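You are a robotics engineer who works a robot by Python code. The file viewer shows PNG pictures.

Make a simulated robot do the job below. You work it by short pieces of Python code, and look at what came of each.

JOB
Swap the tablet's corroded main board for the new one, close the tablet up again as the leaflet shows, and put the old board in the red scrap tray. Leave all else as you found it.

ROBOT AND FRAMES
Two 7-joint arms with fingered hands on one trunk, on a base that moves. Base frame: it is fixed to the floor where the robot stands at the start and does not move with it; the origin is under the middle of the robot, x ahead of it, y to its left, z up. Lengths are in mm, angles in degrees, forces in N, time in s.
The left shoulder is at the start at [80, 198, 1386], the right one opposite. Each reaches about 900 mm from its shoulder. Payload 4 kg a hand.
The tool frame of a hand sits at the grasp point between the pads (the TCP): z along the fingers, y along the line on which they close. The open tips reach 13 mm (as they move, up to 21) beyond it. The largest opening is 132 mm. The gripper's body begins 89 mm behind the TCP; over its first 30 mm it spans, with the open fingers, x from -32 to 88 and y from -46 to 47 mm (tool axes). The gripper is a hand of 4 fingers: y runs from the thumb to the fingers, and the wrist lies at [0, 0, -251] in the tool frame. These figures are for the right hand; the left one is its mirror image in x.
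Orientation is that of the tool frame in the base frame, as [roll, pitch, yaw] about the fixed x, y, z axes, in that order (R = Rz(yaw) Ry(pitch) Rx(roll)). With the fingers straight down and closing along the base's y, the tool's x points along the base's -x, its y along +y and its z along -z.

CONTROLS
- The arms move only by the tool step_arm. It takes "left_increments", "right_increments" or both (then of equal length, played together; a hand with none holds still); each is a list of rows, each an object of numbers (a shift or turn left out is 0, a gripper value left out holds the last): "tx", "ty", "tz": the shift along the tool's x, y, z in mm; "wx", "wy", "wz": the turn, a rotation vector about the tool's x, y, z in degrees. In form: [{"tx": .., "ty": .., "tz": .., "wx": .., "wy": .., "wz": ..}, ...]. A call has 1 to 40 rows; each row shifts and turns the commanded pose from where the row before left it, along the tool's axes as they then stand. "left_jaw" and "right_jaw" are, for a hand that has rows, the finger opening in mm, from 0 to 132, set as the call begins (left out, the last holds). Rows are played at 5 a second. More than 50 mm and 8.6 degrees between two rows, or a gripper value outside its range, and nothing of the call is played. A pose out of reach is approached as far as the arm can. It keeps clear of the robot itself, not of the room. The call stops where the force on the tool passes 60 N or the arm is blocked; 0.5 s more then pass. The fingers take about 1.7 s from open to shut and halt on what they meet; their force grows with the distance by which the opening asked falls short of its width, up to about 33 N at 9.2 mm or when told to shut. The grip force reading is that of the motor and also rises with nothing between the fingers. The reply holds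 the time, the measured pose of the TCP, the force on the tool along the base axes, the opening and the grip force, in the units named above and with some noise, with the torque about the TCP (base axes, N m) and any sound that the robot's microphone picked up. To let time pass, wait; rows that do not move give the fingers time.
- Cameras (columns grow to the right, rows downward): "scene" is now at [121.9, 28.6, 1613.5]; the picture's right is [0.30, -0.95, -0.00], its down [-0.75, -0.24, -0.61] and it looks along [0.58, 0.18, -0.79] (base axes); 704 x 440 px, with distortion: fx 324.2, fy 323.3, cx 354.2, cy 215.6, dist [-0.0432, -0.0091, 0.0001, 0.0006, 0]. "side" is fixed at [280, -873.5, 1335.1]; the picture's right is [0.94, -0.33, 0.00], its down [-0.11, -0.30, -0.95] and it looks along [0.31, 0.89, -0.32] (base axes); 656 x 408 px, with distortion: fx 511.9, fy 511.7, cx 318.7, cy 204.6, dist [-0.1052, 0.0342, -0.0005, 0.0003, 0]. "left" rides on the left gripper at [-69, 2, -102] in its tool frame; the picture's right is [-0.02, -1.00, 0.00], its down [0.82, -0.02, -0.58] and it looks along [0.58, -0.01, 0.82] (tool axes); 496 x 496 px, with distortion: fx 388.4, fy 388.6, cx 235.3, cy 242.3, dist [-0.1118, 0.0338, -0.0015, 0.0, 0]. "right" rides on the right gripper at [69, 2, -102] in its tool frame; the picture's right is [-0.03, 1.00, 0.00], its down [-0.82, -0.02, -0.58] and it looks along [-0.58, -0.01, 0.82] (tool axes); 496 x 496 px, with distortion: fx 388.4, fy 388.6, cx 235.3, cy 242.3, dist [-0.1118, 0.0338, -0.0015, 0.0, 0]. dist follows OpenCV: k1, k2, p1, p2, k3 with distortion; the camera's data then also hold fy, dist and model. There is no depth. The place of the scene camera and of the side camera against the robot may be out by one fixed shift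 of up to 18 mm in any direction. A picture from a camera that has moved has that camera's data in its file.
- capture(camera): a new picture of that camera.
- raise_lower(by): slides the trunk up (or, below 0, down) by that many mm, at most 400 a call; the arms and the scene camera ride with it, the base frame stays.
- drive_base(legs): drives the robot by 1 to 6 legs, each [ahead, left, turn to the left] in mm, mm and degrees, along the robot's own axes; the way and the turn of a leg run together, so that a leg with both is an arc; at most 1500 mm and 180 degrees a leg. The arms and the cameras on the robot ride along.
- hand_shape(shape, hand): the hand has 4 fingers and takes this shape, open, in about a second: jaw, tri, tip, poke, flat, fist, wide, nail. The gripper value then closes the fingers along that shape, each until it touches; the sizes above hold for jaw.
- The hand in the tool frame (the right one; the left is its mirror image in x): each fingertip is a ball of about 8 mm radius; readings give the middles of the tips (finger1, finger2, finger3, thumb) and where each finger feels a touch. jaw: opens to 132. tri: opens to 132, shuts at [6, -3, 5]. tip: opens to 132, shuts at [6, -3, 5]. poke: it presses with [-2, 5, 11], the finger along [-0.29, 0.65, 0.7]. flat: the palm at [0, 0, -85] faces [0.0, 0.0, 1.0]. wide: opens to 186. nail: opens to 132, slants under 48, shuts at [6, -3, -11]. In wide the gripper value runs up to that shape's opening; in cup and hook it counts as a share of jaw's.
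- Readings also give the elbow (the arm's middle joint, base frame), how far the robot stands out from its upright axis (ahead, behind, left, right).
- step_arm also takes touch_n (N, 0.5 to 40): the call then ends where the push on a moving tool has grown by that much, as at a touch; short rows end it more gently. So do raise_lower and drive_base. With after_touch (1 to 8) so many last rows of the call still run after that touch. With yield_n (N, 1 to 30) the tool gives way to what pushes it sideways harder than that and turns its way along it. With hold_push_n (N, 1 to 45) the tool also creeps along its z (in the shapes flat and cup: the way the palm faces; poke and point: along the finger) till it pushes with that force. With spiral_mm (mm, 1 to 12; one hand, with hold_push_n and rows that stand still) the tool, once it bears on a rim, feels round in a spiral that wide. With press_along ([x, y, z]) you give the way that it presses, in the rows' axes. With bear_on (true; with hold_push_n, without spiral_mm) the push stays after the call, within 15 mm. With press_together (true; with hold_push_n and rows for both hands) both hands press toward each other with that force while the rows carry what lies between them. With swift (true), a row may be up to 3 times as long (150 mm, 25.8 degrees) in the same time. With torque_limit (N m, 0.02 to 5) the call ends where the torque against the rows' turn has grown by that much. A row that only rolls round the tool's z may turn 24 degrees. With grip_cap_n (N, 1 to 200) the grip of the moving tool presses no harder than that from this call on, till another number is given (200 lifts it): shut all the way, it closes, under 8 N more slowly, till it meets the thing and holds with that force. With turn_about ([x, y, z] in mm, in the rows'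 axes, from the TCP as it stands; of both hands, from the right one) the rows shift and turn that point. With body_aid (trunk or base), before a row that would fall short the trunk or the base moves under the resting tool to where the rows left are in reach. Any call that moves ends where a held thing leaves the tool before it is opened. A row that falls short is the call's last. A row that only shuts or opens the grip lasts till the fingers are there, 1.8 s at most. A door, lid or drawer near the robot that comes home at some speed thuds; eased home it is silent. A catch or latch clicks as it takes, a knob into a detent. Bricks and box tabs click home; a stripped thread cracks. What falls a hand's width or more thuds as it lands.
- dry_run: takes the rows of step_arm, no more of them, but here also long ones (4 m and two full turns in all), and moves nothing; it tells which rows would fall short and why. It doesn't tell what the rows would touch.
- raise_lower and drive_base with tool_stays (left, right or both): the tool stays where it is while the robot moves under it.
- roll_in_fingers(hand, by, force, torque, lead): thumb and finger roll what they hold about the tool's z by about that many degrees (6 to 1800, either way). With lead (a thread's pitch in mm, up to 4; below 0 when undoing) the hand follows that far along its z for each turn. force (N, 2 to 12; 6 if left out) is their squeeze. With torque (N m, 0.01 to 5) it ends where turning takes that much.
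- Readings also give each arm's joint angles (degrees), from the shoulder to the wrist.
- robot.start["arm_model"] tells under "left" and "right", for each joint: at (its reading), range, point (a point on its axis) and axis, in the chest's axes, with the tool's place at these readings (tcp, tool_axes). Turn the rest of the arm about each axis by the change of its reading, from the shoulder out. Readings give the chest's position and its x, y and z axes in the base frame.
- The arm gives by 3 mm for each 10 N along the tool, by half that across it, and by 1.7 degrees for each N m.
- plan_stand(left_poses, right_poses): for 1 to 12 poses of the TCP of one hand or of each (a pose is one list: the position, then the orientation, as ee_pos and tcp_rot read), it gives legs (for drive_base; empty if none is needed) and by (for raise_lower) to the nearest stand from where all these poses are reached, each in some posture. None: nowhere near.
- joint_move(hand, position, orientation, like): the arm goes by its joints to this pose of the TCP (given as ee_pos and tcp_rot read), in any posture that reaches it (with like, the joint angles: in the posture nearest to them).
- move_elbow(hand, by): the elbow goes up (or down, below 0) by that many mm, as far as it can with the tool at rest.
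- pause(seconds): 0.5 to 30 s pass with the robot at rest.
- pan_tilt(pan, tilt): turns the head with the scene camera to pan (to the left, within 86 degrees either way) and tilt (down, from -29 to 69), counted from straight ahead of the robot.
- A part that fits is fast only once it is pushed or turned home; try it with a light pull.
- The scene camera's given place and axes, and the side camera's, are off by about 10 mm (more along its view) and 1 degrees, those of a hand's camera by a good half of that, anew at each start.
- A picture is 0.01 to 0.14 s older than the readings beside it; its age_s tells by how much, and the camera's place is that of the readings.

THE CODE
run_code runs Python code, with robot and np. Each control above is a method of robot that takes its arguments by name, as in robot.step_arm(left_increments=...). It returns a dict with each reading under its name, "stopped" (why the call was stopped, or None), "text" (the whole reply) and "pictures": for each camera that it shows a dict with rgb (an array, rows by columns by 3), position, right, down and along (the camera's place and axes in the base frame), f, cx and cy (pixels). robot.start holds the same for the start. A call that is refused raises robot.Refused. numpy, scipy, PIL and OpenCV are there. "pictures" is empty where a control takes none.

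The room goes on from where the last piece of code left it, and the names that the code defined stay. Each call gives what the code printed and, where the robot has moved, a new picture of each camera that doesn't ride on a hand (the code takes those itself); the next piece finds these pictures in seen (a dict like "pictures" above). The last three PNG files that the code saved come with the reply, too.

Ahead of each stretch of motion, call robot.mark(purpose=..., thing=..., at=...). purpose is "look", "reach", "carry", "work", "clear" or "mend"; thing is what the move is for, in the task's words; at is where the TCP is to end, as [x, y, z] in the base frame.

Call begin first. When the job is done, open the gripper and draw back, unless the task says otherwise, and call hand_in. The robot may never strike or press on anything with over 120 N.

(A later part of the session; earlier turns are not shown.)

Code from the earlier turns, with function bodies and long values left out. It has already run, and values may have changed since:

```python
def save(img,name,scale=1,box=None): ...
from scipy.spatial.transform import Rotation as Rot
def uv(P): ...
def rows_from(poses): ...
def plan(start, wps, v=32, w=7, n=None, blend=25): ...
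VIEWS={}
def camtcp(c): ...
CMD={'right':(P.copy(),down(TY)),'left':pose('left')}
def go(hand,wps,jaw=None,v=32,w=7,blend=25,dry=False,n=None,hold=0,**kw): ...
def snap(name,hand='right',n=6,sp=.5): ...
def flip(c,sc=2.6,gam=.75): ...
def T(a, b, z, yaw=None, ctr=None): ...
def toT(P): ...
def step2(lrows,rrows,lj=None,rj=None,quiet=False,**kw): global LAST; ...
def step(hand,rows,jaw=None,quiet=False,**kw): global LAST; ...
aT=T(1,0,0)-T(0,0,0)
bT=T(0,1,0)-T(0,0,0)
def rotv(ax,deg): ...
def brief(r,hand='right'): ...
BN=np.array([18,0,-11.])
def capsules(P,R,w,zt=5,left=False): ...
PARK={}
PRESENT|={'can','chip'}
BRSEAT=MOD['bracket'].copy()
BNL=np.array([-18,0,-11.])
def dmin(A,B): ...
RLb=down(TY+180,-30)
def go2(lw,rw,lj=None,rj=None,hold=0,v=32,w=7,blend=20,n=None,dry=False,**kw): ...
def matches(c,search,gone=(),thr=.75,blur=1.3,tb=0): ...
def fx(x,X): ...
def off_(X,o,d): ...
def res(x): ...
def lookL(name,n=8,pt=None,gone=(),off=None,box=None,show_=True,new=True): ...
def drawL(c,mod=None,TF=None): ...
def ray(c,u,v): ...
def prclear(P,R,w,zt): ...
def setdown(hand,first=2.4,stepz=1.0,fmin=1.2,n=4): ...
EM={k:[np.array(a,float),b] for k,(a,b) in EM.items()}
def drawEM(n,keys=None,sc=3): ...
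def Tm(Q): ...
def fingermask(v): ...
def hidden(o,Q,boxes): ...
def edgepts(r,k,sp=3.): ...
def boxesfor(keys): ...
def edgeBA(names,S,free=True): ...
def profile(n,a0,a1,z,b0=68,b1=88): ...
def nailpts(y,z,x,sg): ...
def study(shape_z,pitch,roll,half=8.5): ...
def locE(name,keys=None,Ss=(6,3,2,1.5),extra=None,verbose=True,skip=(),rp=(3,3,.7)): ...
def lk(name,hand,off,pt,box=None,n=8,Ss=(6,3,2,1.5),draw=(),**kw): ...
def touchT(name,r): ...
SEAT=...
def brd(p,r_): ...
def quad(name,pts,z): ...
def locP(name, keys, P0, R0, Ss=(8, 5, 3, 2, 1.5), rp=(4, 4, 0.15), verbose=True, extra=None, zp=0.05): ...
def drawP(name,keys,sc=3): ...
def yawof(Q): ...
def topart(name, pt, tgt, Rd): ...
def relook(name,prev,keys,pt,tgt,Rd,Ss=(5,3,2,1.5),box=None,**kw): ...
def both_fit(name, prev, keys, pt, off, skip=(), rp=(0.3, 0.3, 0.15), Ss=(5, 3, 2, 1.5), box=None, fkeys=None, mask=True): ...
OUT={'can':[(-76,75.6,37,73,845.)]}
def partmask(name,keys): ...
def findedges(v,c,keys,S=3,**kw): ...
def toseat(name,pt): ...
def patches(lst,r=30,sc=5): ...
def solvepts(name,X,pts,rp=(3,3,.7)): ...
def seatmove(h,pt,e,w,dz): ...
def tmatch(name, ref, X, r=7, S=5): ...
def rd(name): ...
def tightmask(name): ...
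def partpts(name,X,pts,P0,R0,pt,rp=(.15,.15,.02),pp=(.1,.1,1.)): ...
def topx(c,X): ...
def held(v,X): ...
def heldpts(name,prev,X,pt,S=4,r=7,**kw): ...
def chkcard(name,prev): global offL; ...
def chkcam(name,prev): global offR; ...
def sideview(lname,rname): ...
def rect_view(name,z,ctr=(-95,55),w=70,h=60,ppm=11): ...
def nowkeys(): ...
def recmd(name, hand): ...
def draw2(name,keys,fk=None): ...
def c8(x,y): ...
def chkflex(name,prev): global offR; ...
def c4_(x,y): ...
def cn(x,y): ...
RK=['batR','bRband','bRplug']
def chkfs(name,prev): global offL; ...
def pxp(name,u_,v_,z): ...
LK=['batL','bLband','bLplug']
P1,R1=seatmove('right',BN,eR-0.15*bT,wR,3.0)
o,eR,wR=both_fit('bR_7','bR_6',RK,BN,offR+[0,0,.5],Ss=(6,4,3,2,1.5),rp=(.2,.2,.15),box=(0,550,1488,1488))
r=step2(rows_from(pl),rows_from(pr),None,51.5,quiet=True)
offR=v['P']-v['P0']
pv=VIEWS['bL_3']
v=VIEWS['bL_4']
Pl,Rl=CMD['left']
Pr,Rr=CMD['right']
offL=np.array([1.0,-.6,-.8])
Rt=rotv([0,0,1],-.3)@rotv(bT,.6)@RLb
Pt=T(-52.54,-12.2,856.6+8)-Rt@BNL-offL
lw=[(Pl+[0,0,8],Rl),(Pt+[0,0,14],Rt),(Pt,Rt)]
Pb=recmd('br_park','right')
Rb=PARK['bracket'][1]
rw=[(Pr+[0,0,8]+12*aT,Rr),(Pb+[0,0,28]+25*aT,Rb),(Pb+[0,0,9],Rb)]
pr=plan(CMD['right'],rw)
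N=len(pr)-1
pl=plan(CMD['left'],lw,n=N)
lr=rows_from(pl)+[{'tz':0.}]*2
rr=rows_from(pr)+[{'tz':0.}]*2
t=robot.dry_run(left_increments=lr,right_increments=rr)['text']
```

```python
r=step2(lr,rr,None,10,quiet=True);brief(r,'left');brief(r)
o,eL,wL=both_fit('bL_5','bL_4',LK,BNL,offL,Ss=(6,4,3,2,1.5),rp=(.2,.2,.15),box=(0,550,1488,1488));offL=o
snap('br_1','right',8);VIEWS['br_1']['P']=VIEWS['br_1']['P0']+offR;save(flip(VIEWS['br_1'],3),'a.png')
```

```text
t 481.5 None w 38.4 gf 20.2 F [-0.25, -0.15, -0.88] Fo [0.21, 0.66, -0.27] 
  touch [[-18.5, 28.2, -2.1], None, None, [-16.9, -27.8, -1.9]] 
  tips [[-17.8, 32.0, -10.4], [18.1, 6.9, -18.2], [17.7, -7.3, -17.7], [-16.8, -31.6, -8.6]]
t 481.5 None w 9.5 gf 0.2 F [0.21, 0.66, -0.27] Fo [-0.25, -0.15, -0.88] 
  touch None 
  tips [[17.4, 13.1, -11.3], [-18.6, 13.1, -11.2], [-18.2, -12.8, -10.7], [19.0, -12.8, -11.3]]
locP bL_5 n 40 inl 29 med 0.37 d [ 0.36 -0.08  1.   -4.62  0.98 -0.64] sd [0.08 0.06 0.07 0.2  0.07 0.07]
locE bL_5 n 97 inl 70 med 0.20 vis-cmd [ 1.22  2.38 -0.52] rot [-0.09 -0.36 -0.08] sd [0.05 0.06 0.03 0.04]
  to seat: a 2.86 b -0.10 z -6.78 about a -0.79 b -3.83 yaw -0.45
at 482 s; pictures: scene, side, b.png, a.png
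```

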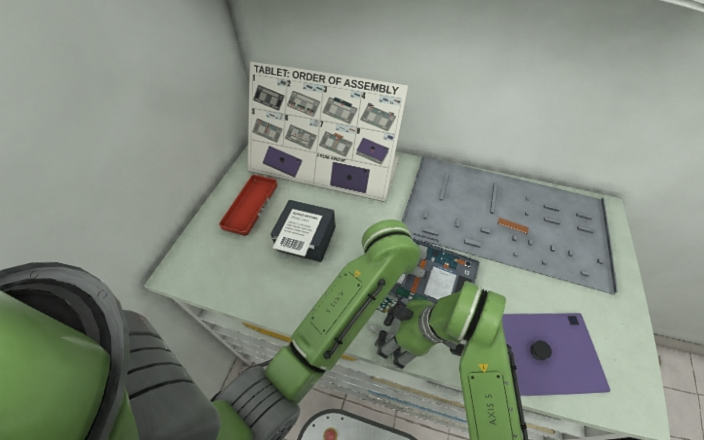

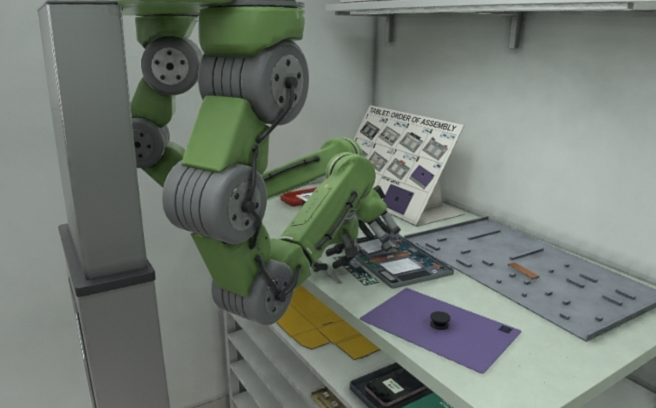

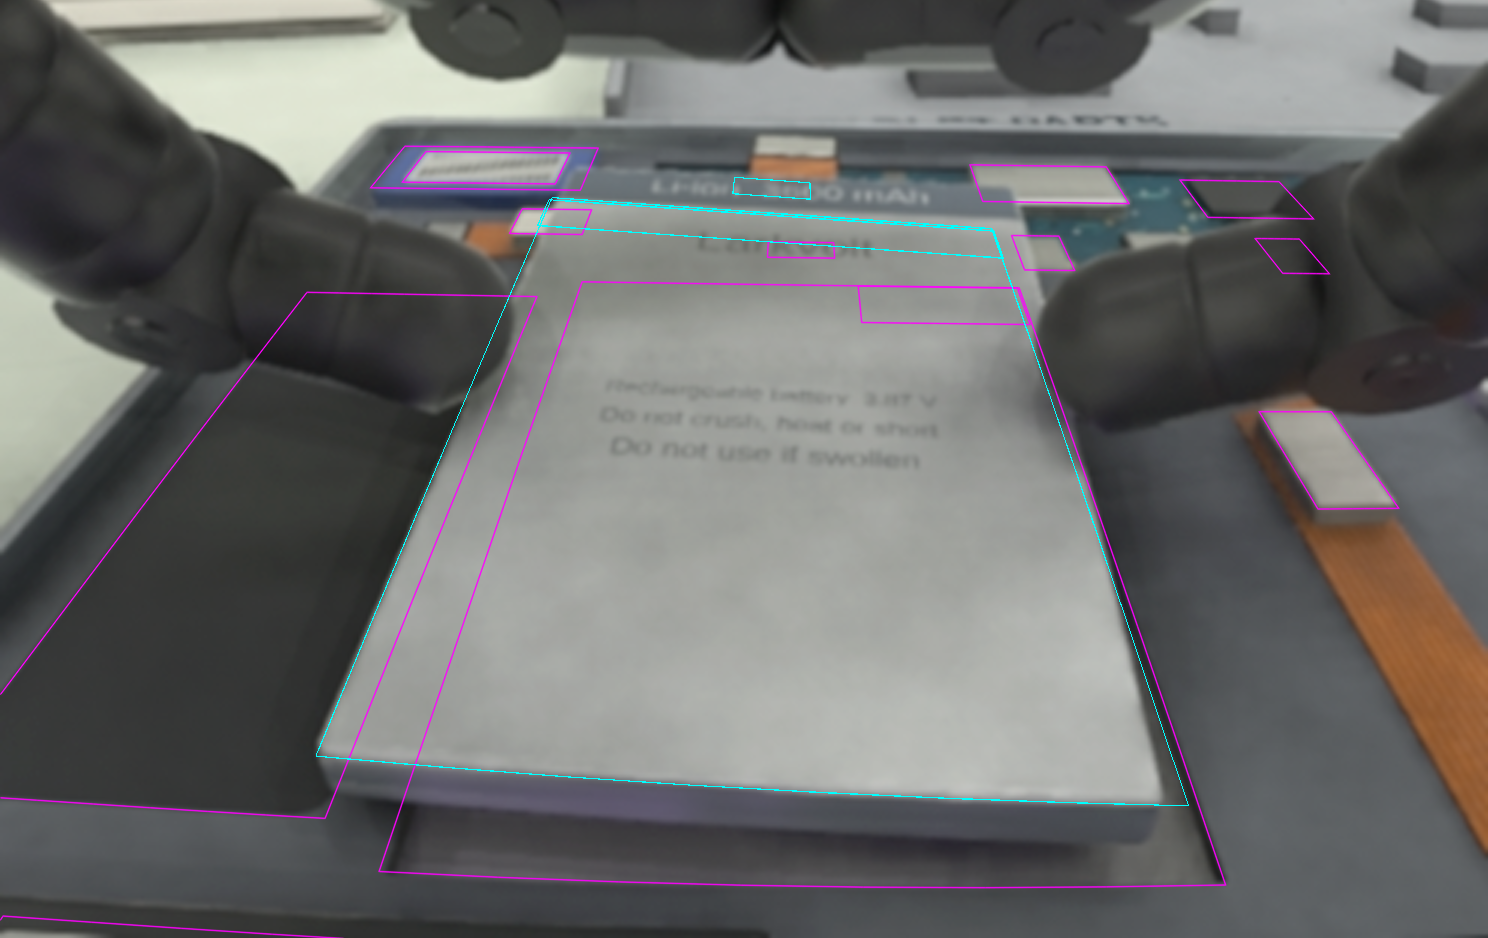

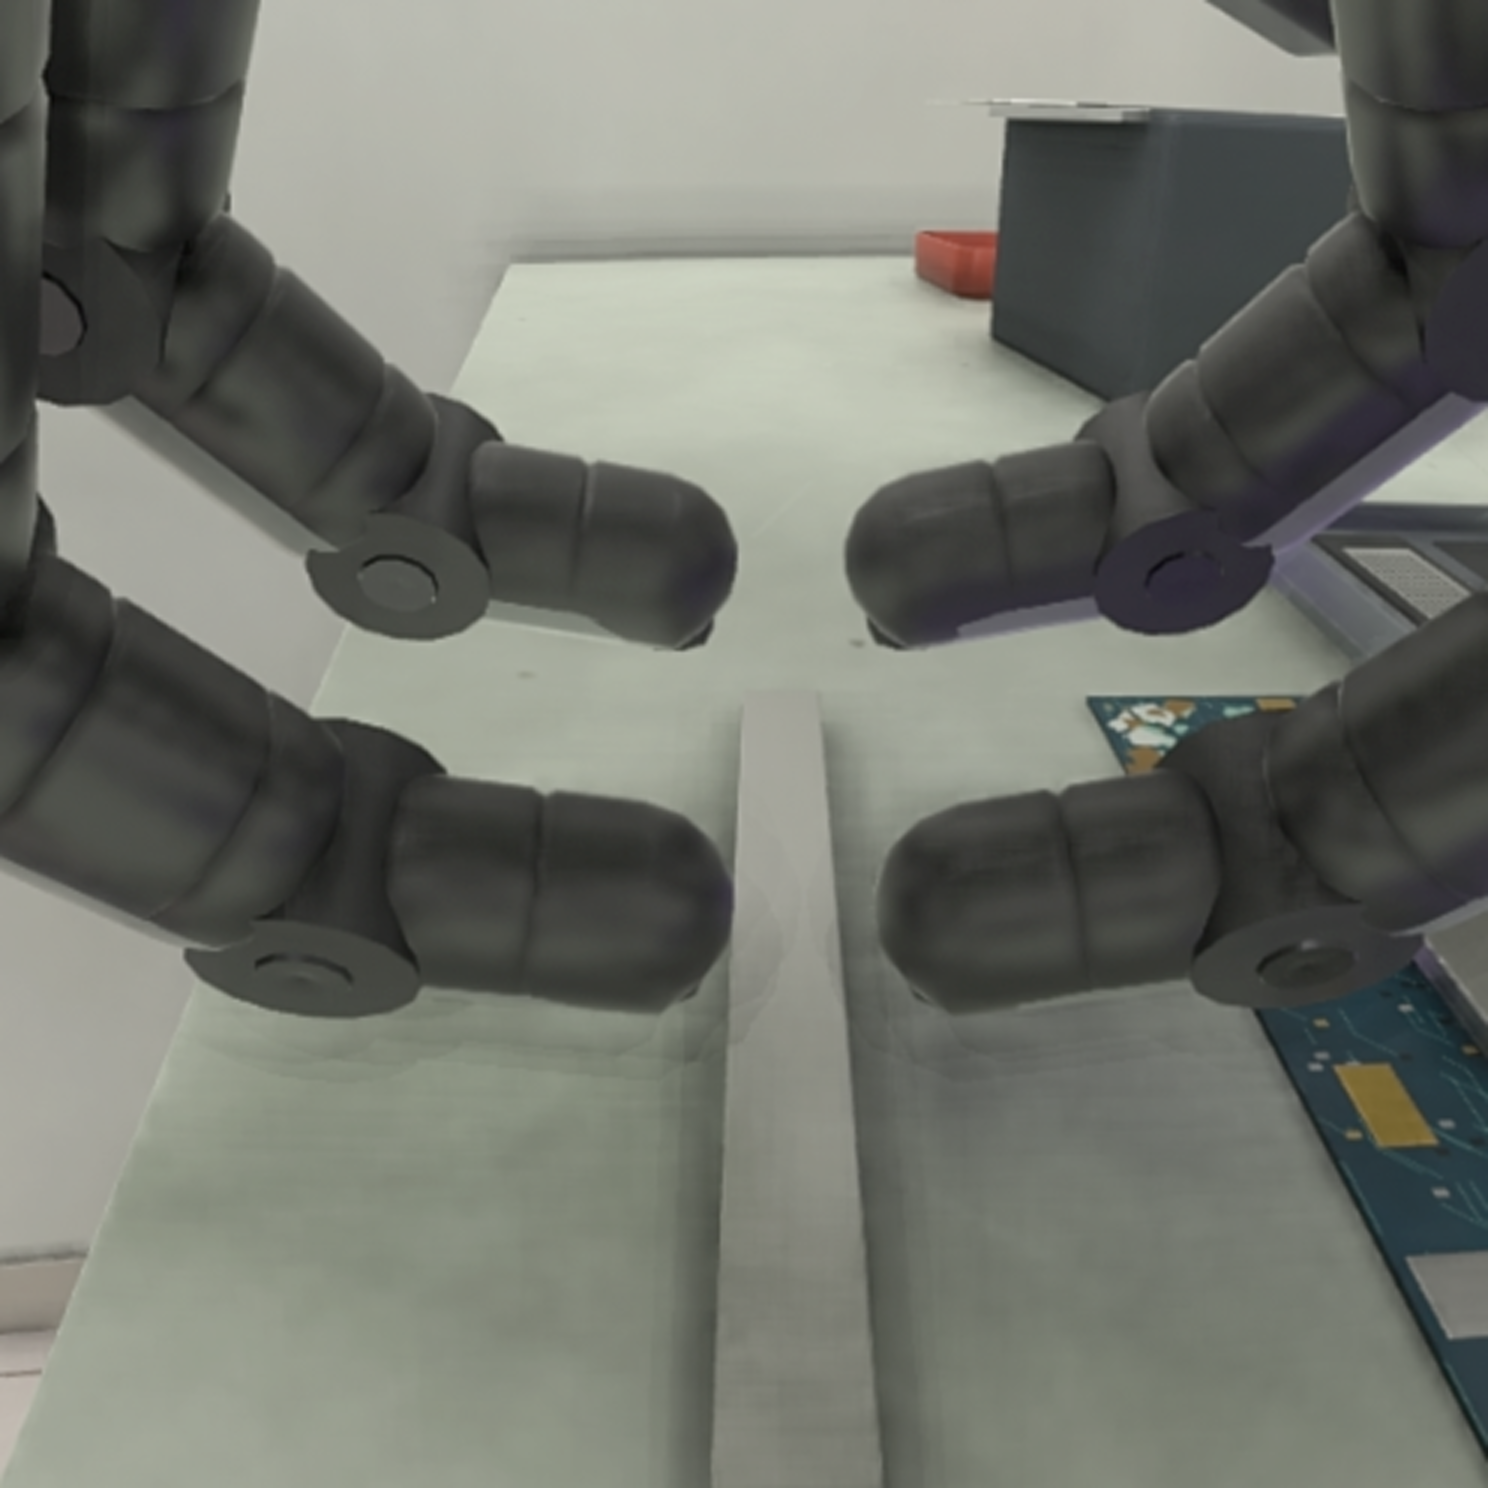

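```python
pl3=[(550,778),(1014,791),(316,1290),(1192,1324),(745,741),(824,743)]
XLb=np.array([pxp('bL_3',u_,v_,z) for (u_,v_),z in zip(pl3,(849.3,849.3,849.3,849.3,847,847))])
pl5=[(548,750),(1019,768),(318,1305),(1161,1354),(755,704),(835,707)]
partpts('bL_5',XLb,pl5,VIEWS['bL_3']['Pp'],VIEWS['bL_3']['Rp'],BNL,rp=(.03,.03,.02),pp=(.1,.1,.1))
v=VIEWS['bL_5'];locP('bL_5',LK,v['Pp'],v['Rp'],Ss=(3,2,1.5),rp=(.2,.2,.15));locE('bL_5',Ss=(3,2,1.5),extra=partmask('bL_5',LK));offL=v['P']-v['P0'];eL,wL=toseat('bL_5',BNL)
save(draw2('bL_5',LK),'b.png',1,(0,550,1488,1488))
EM['brk']=[np.array(BRSEAT,float),'any']
v=VIEWS['m5'];print(np.round(toT(v['P']+v['R']@BN),2))
save(np.hstack([drawEM(n_,['brk'])[500:1488,560:1060] for n_ in('m3','m4','m5')]),'a.png')
```

```text
res [-2.07  0.31 -0.36  0.59  0.22 -0.   -0.05 -0.21  1.09 -0.37  1.24 -0.24] rel [-52.26 -12.59 856.85] rot a,b,z [-5.15  0.03  1.23]
locP bL_5 n 66 inl 49 med 0.18 d [ 0.15  0.35 -0.31 -0.03 -0.05  0.25] sd [0.07 0.05 0.06 0.18 0.05 0.05]
locE bL_5 n 90 inl 64 med 0.21 vis-cmd [ 1.21  2.4  -0.54] rot [-0.11 -0.35 -0.12] sd [0.05 0.04 0.03 0.03]
  to seat: a 3.08 b -0.67 z -8.31 about a -5.17 b -0.60 yaw 2.31
[  6.13  45.34 855.53]
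at 482 s; pictures: b.png, a.png
```

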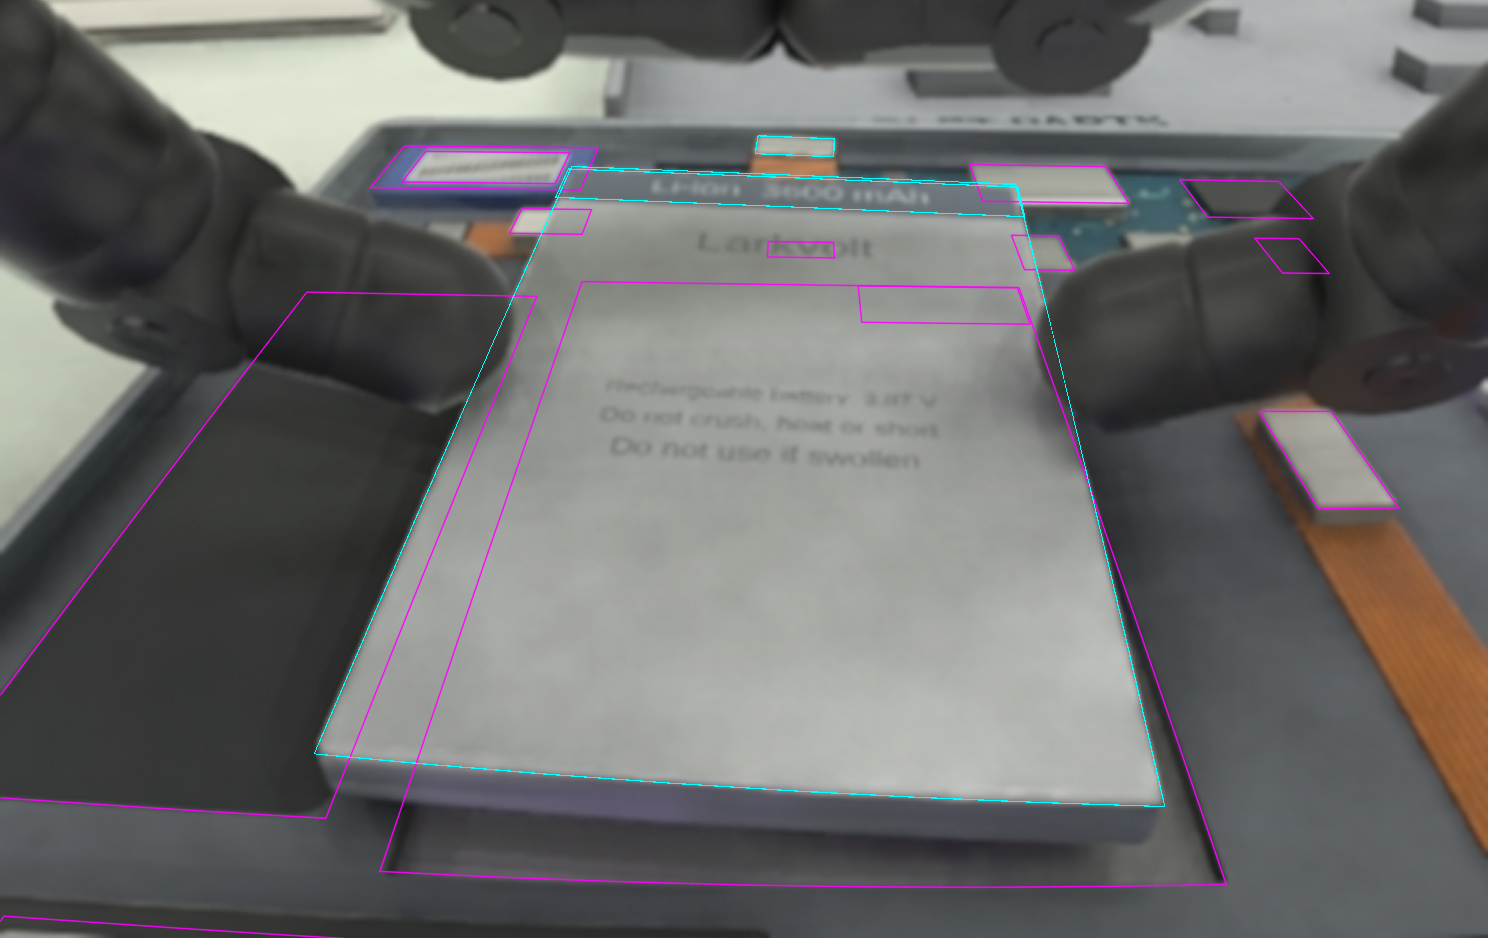

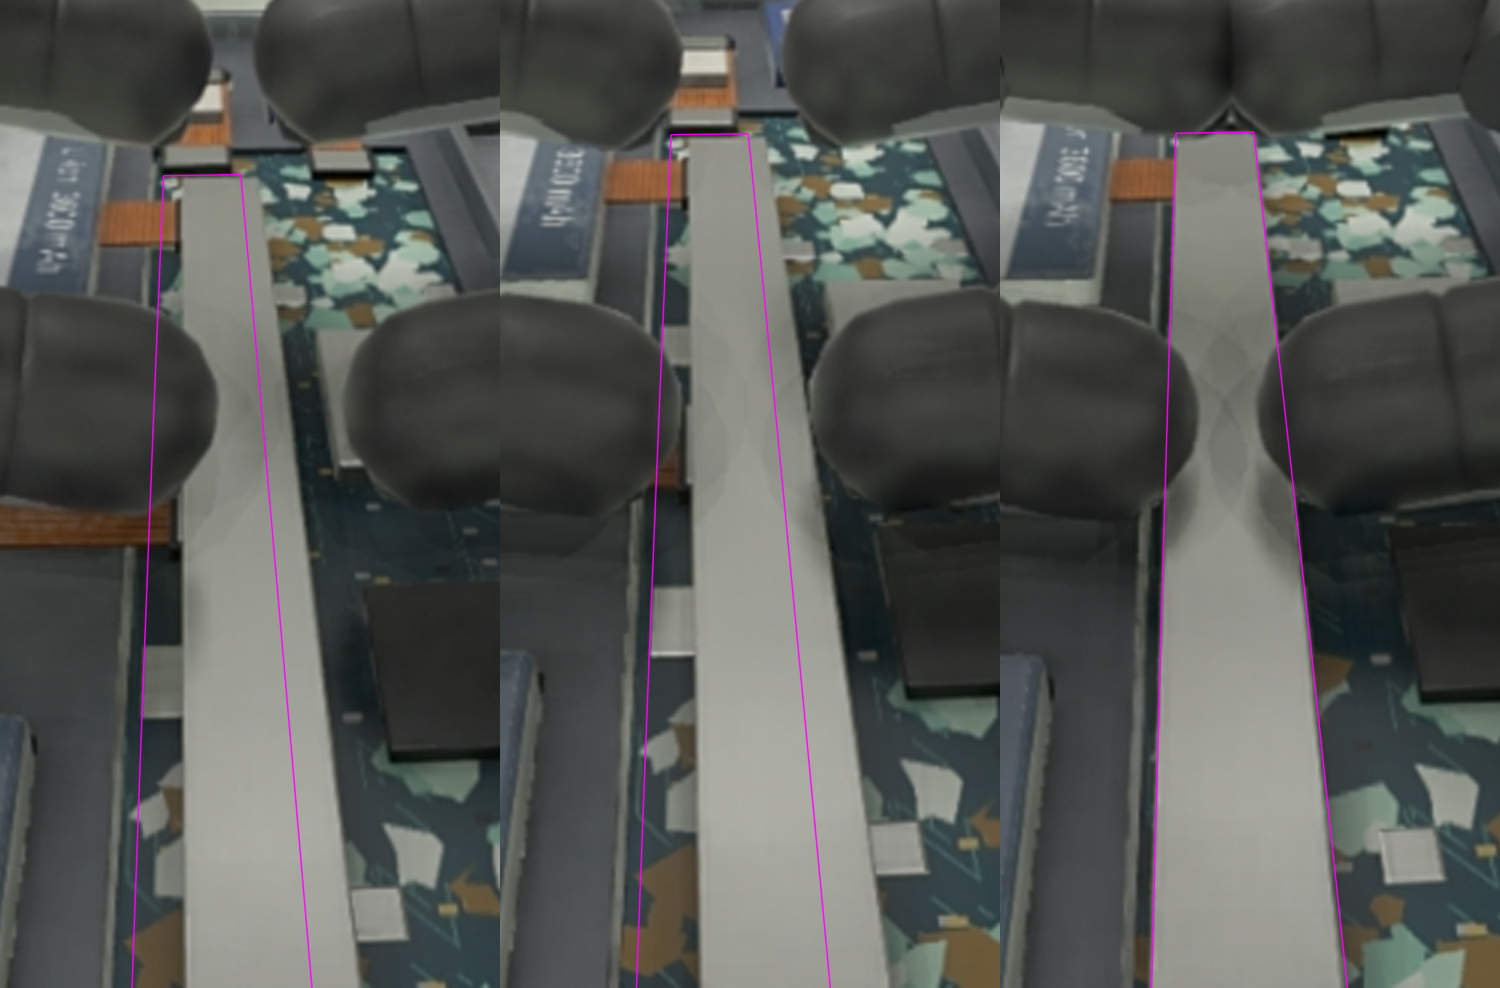

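```python
r=go('left',[seatmove('left',BNL,eL,wL,3.3)],n=4,hold=2,quiet=True);brief(r,'left')
o,eL,wL=both_fit('bL_6','bL_5',LK,BNL,offL,Ss=(8,5,3,2,1.5),rp=(.2,.2,.15),box=(0,550,1488,1488));offL=o
SEAT['bracket']=(VIEWS['m5']['P'].copy(),VIEWS['m5']['R'].copy());OUT['brk']=[(-60.5,60.6,38.7,49.3,849.2)]
dz=(rd('br_1')-rd('br_park0'))[2];print(dz)
v=VIEWS['br_1'];Rm=camtcp(v)[1];R0=rotv([0,0,1],yawof(SEAT['bracket'][1]@Rm.T))@Rm
for zp in(.05,2):
    P_,R_=locP('br_1',['brk'],T(6.1,45.5,855.6+dz)-R0@BN,R0,Ss=(10,6,4,3,2,1.5),zp=zp);print(np.round(toT(P_+R_@BN),2),yawof(R_@SEAT['bracket'][1].T))
save(drawP('br_1',['brk']),'a.png',1,(400,550,1200,1488))
```

```text
t 483.2 None w 38.4 gf 19.5 F [-0.12, -0.06, -0.8] Fo [0.08, -0.13, 0.11] 
  touch [[-18.4, 28.0, -2.0], None, None, [-17.2, -27.6, -1.7]] 
  tips [[-17.8, 32.0, -10.4], [18.1, 6.9, -18.2], [17.7, -7.3, -17.7], [-16.8, -31.6, -8.6]]
locP bL_6 n 68 inl 51 med 0.26 d [ 0.01  0.03  0.02 -0.13  0.15 -0.01] sd [0.07 0.05 0.06 0.2  0.05 0.05]
locE bL_6 n 80 inl 67 med 0.20 vis-cmd [ 0.66  1.96 -0.39] rot [ 0.05 -0.34  0.01] sd [0.06 0.06 0.06 0.04]
  to seat: a -0.46 b 0.61 z -3.33 about a -0.27 b -0.44 yaw -0.05
7.2345747165571765
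locP br_1 n 20 inl 19 med 0.12 d [-0.44 -0.03  1.06  0.    0.    0.67] sd [0.79 9.97 0.4  0.07 0.07 0.06]
[  6.09  45.3  863.89] 0.6707972172537302
locP br_1 n 20 inl 17 med 0.32 d [-0.42 -0.22  0.09 -0.01 -0.    0.65] sd [0.8  9.97 0.14 0.07 0.07 0.08]
[  6.29  45.3  862.93] 0.6527733712447598
at 483 s; pictures: scene, side, b.png, a.png
```

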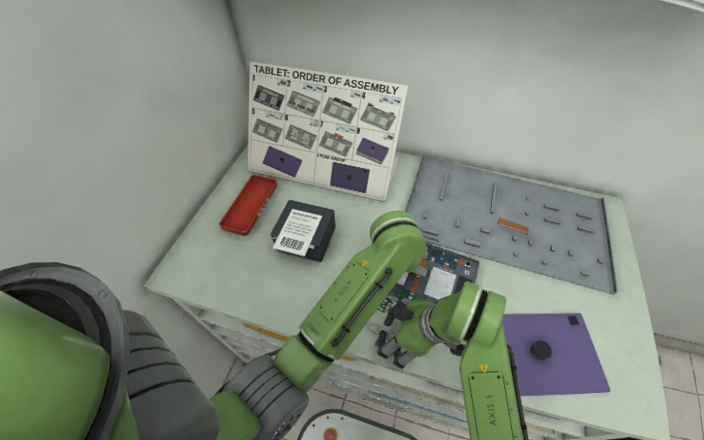

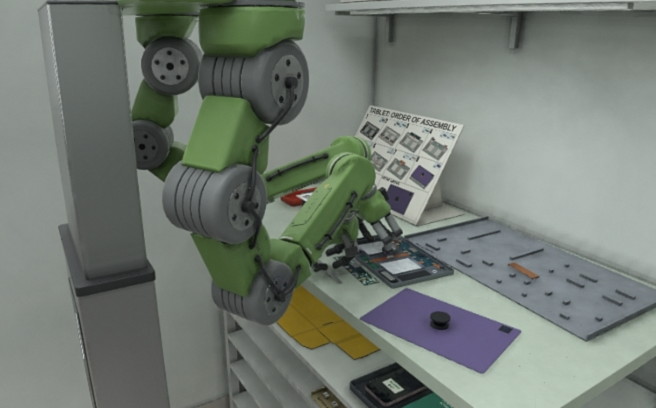

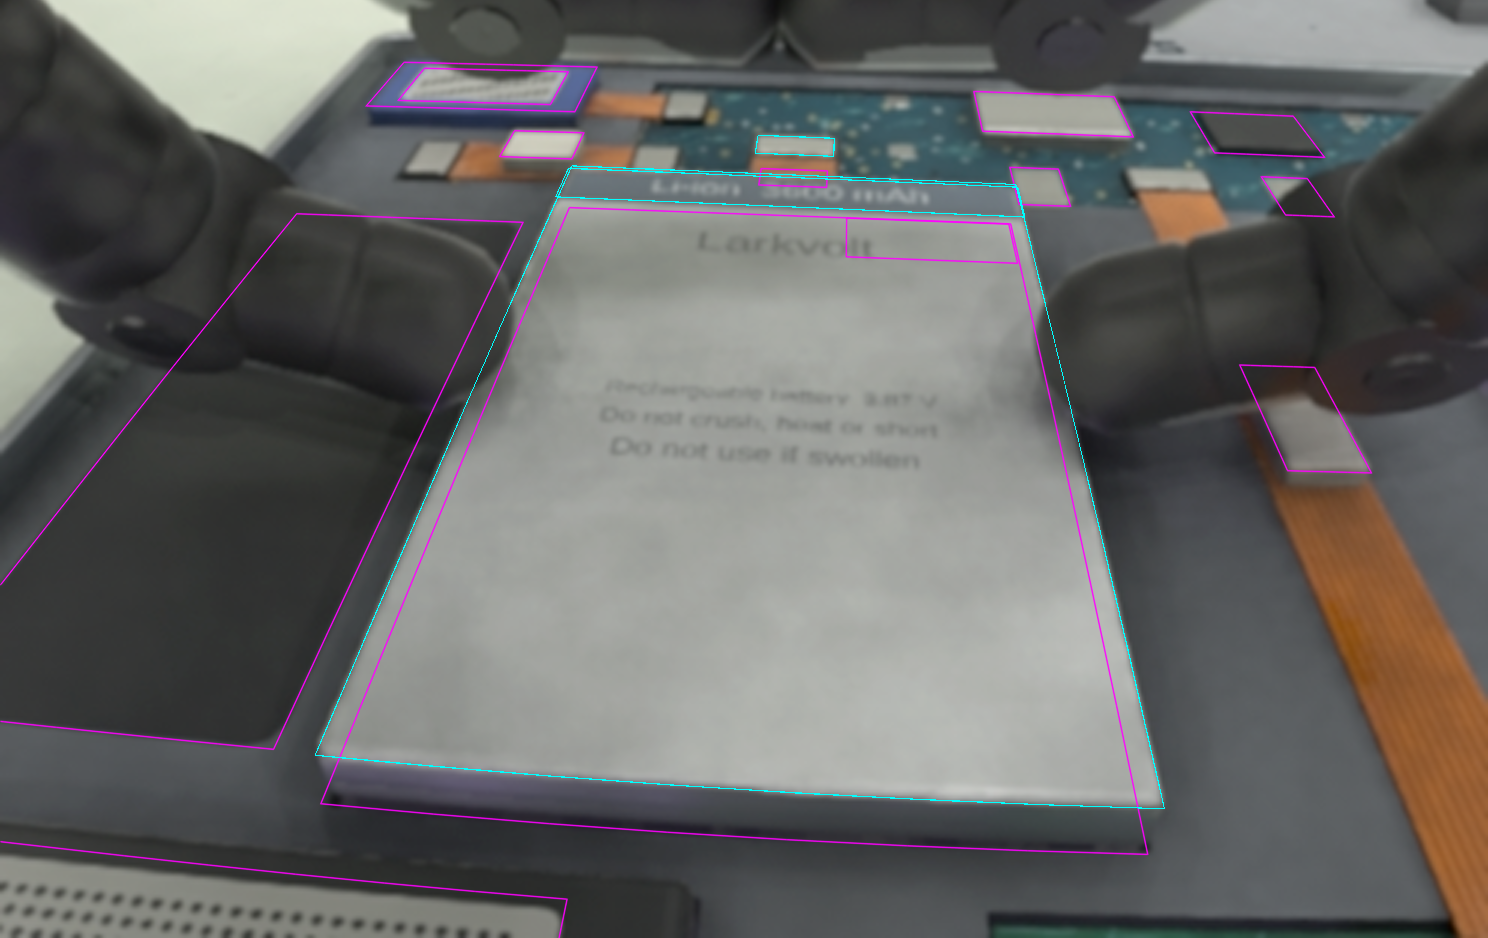

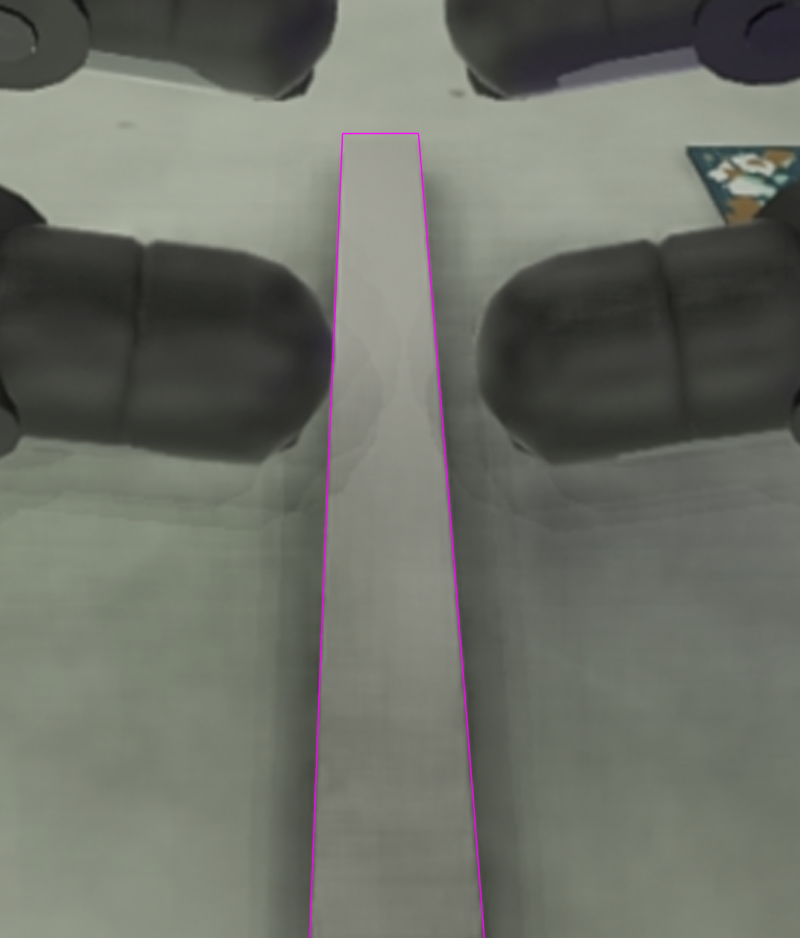

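```python
import inspect
P1,R1=seatmove('left',BNL,eL,wL,3.0)
robot.mark(purpose='work',thing='left battery',at=(P1+[0,0,-3.8]).tolist())
poses=[CMD['left'],(P1,R1),(P1+[0,0,-.6],R1),(P1+[0,0,-2.1],R1),(P1+[0,0,-3.8],R1)]
```

```text
at 483 s; pictures: none, as the robot has not moved
```

```python
r=step('left',rows_from(poses)+[{'tz':0.}]*3,quiet=True);brief(r,'left')
offL,eL,wL=both_fit('bL_7','bL_6',LK,BNL,offL)
```

```text
t 485.1 None w 38.4 gf 20.0 F [1.2, -0.5, 0.98] Fo [0.09, -0.22, 0.24] 
  touch [[-19.3, 27.8, -2.1], None, None, [-17.2, -28.4, -2.8]] 
  tips [[-17.8, 32.0, -10.4], [18.1, 6.9, -18.2], [17.7, -7.3, -17.7], [-16.8, -31.6, -8.6]]
  >> heard: snap
locP bL_7 n 70 inl 51 med 0.24 d [-0.04  0.03 -0.05 -0.05  0.21 -0.  ] sd [0.07 0.05 0.06 0.18 0.06 0.05]
locE bL_7 n 68 inl 58 med 0.16 vis-cmd [0.71 1.93 0.39] rot [ 0.08 -0.32 -0.03] sd [0.06 0.05 0.05 0.04]
  to seat: a -0.09 b -0.07 z 0.05 about a -0.21 b 0.07 yaw -0.06
at 485 s; pictures: scene, side, b.png
```

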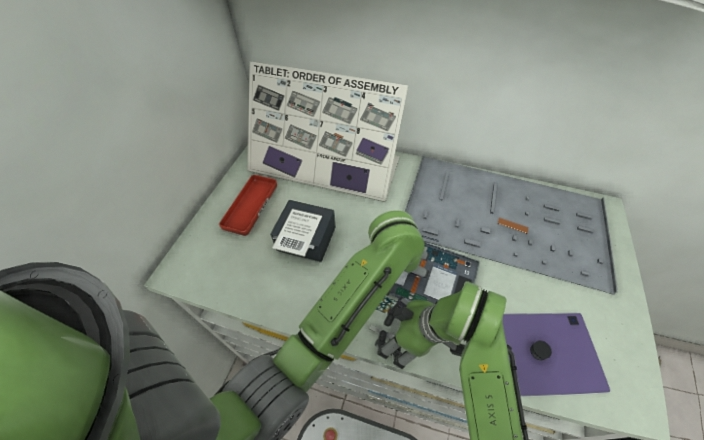

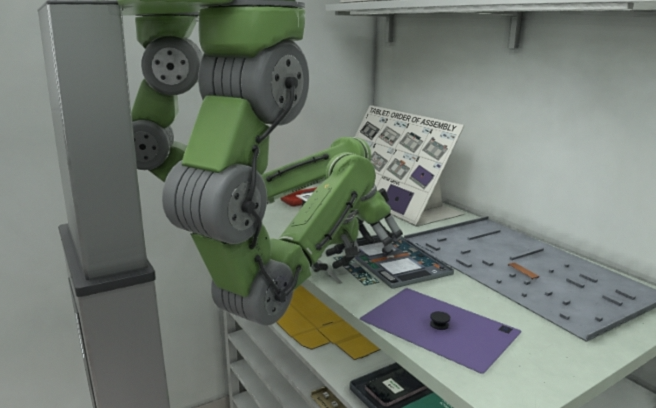

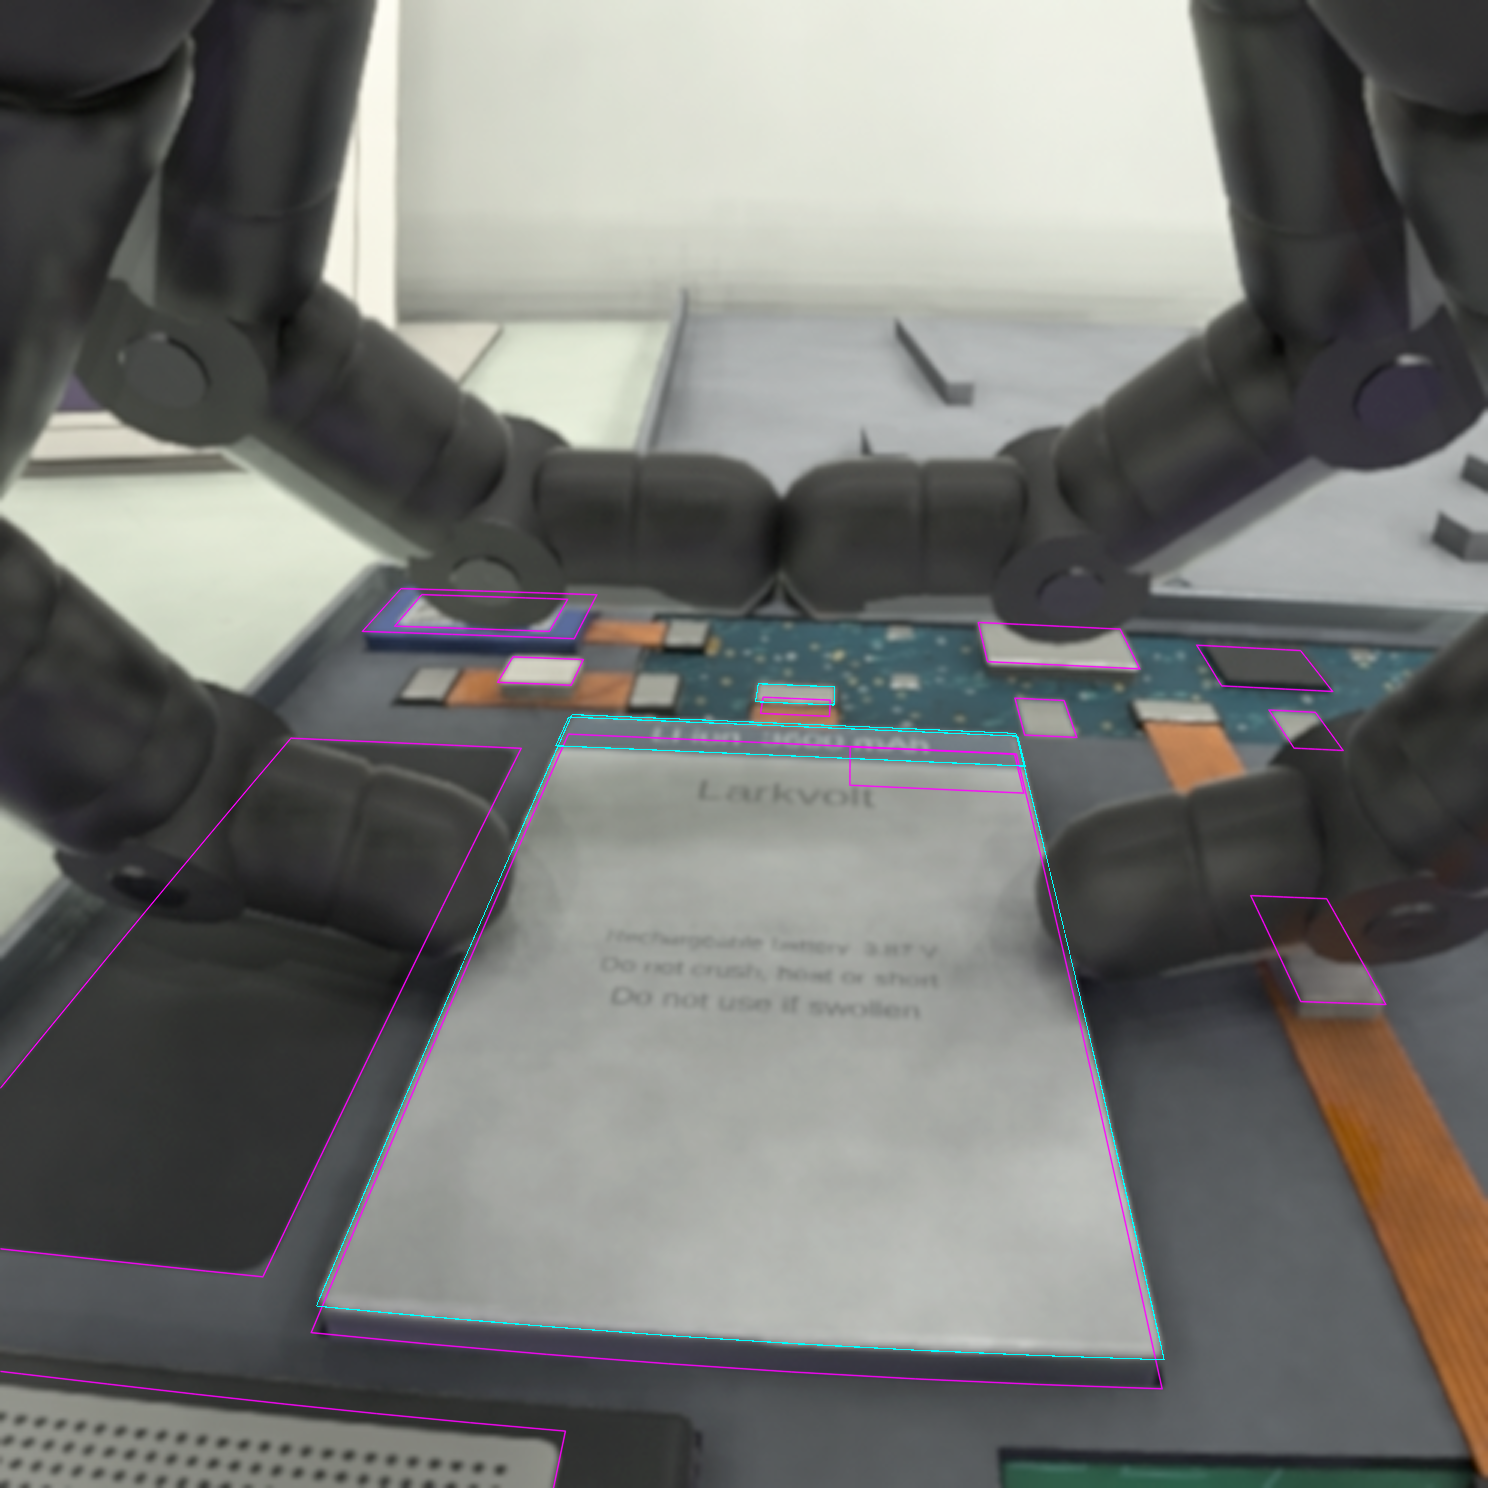

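```python
P,R=CMD['left']
robot.mark(purpose='clear',thing='left battery',at=(P+[0,0,15]).tolist())
r=step('left',rows_from([(P+[0,0,z],R) for z in (0,.4,1.2,2.2,3.2,6,11,15)]),jaw=51.5,quiet=True);brief(r,'left')
PRESENT.add('batL')
snap('bL_8','left',8);v=VIEWS['bL_8'];v['P']=v['P0']+offL
o=locE('bL_8');save(drawEM('bL_8',nowkeys()),'b.png',1)
print(uv(CMD['left'][0]),uv(CMD['right'][0]),CMD['right'])
```

```text
t 487.9 None w 50.9 gf 0.0 F [-0.5, 0.2, -0.2] Fo None 
  touch None 
  tips [[-17.8, 34.3, -9.2], [17.8, 33.0, -7.7], [18.3, -34.2, -8.3], [-19.2, -33.5, -7.5]]
locE bL_8 n 168 inl 138 med 0.22 vis-cmd [ 1.09 -0.16  0.08] rot [ 0.01 -0.38 -0.03] sd [0.03 0.03 0.03 0.02]
[828.4  -13.73 868.73] [649.52 -33.11 857.15] (array([643.08,  97.04, 857.15]), array([[ 0.07, -1.  , -0.03],
       [-0.9 , -0.08,  0.42],
       [-0.42,  0.  , -0.91]]))
at 488 s; pictures: scene, side, b.png
```

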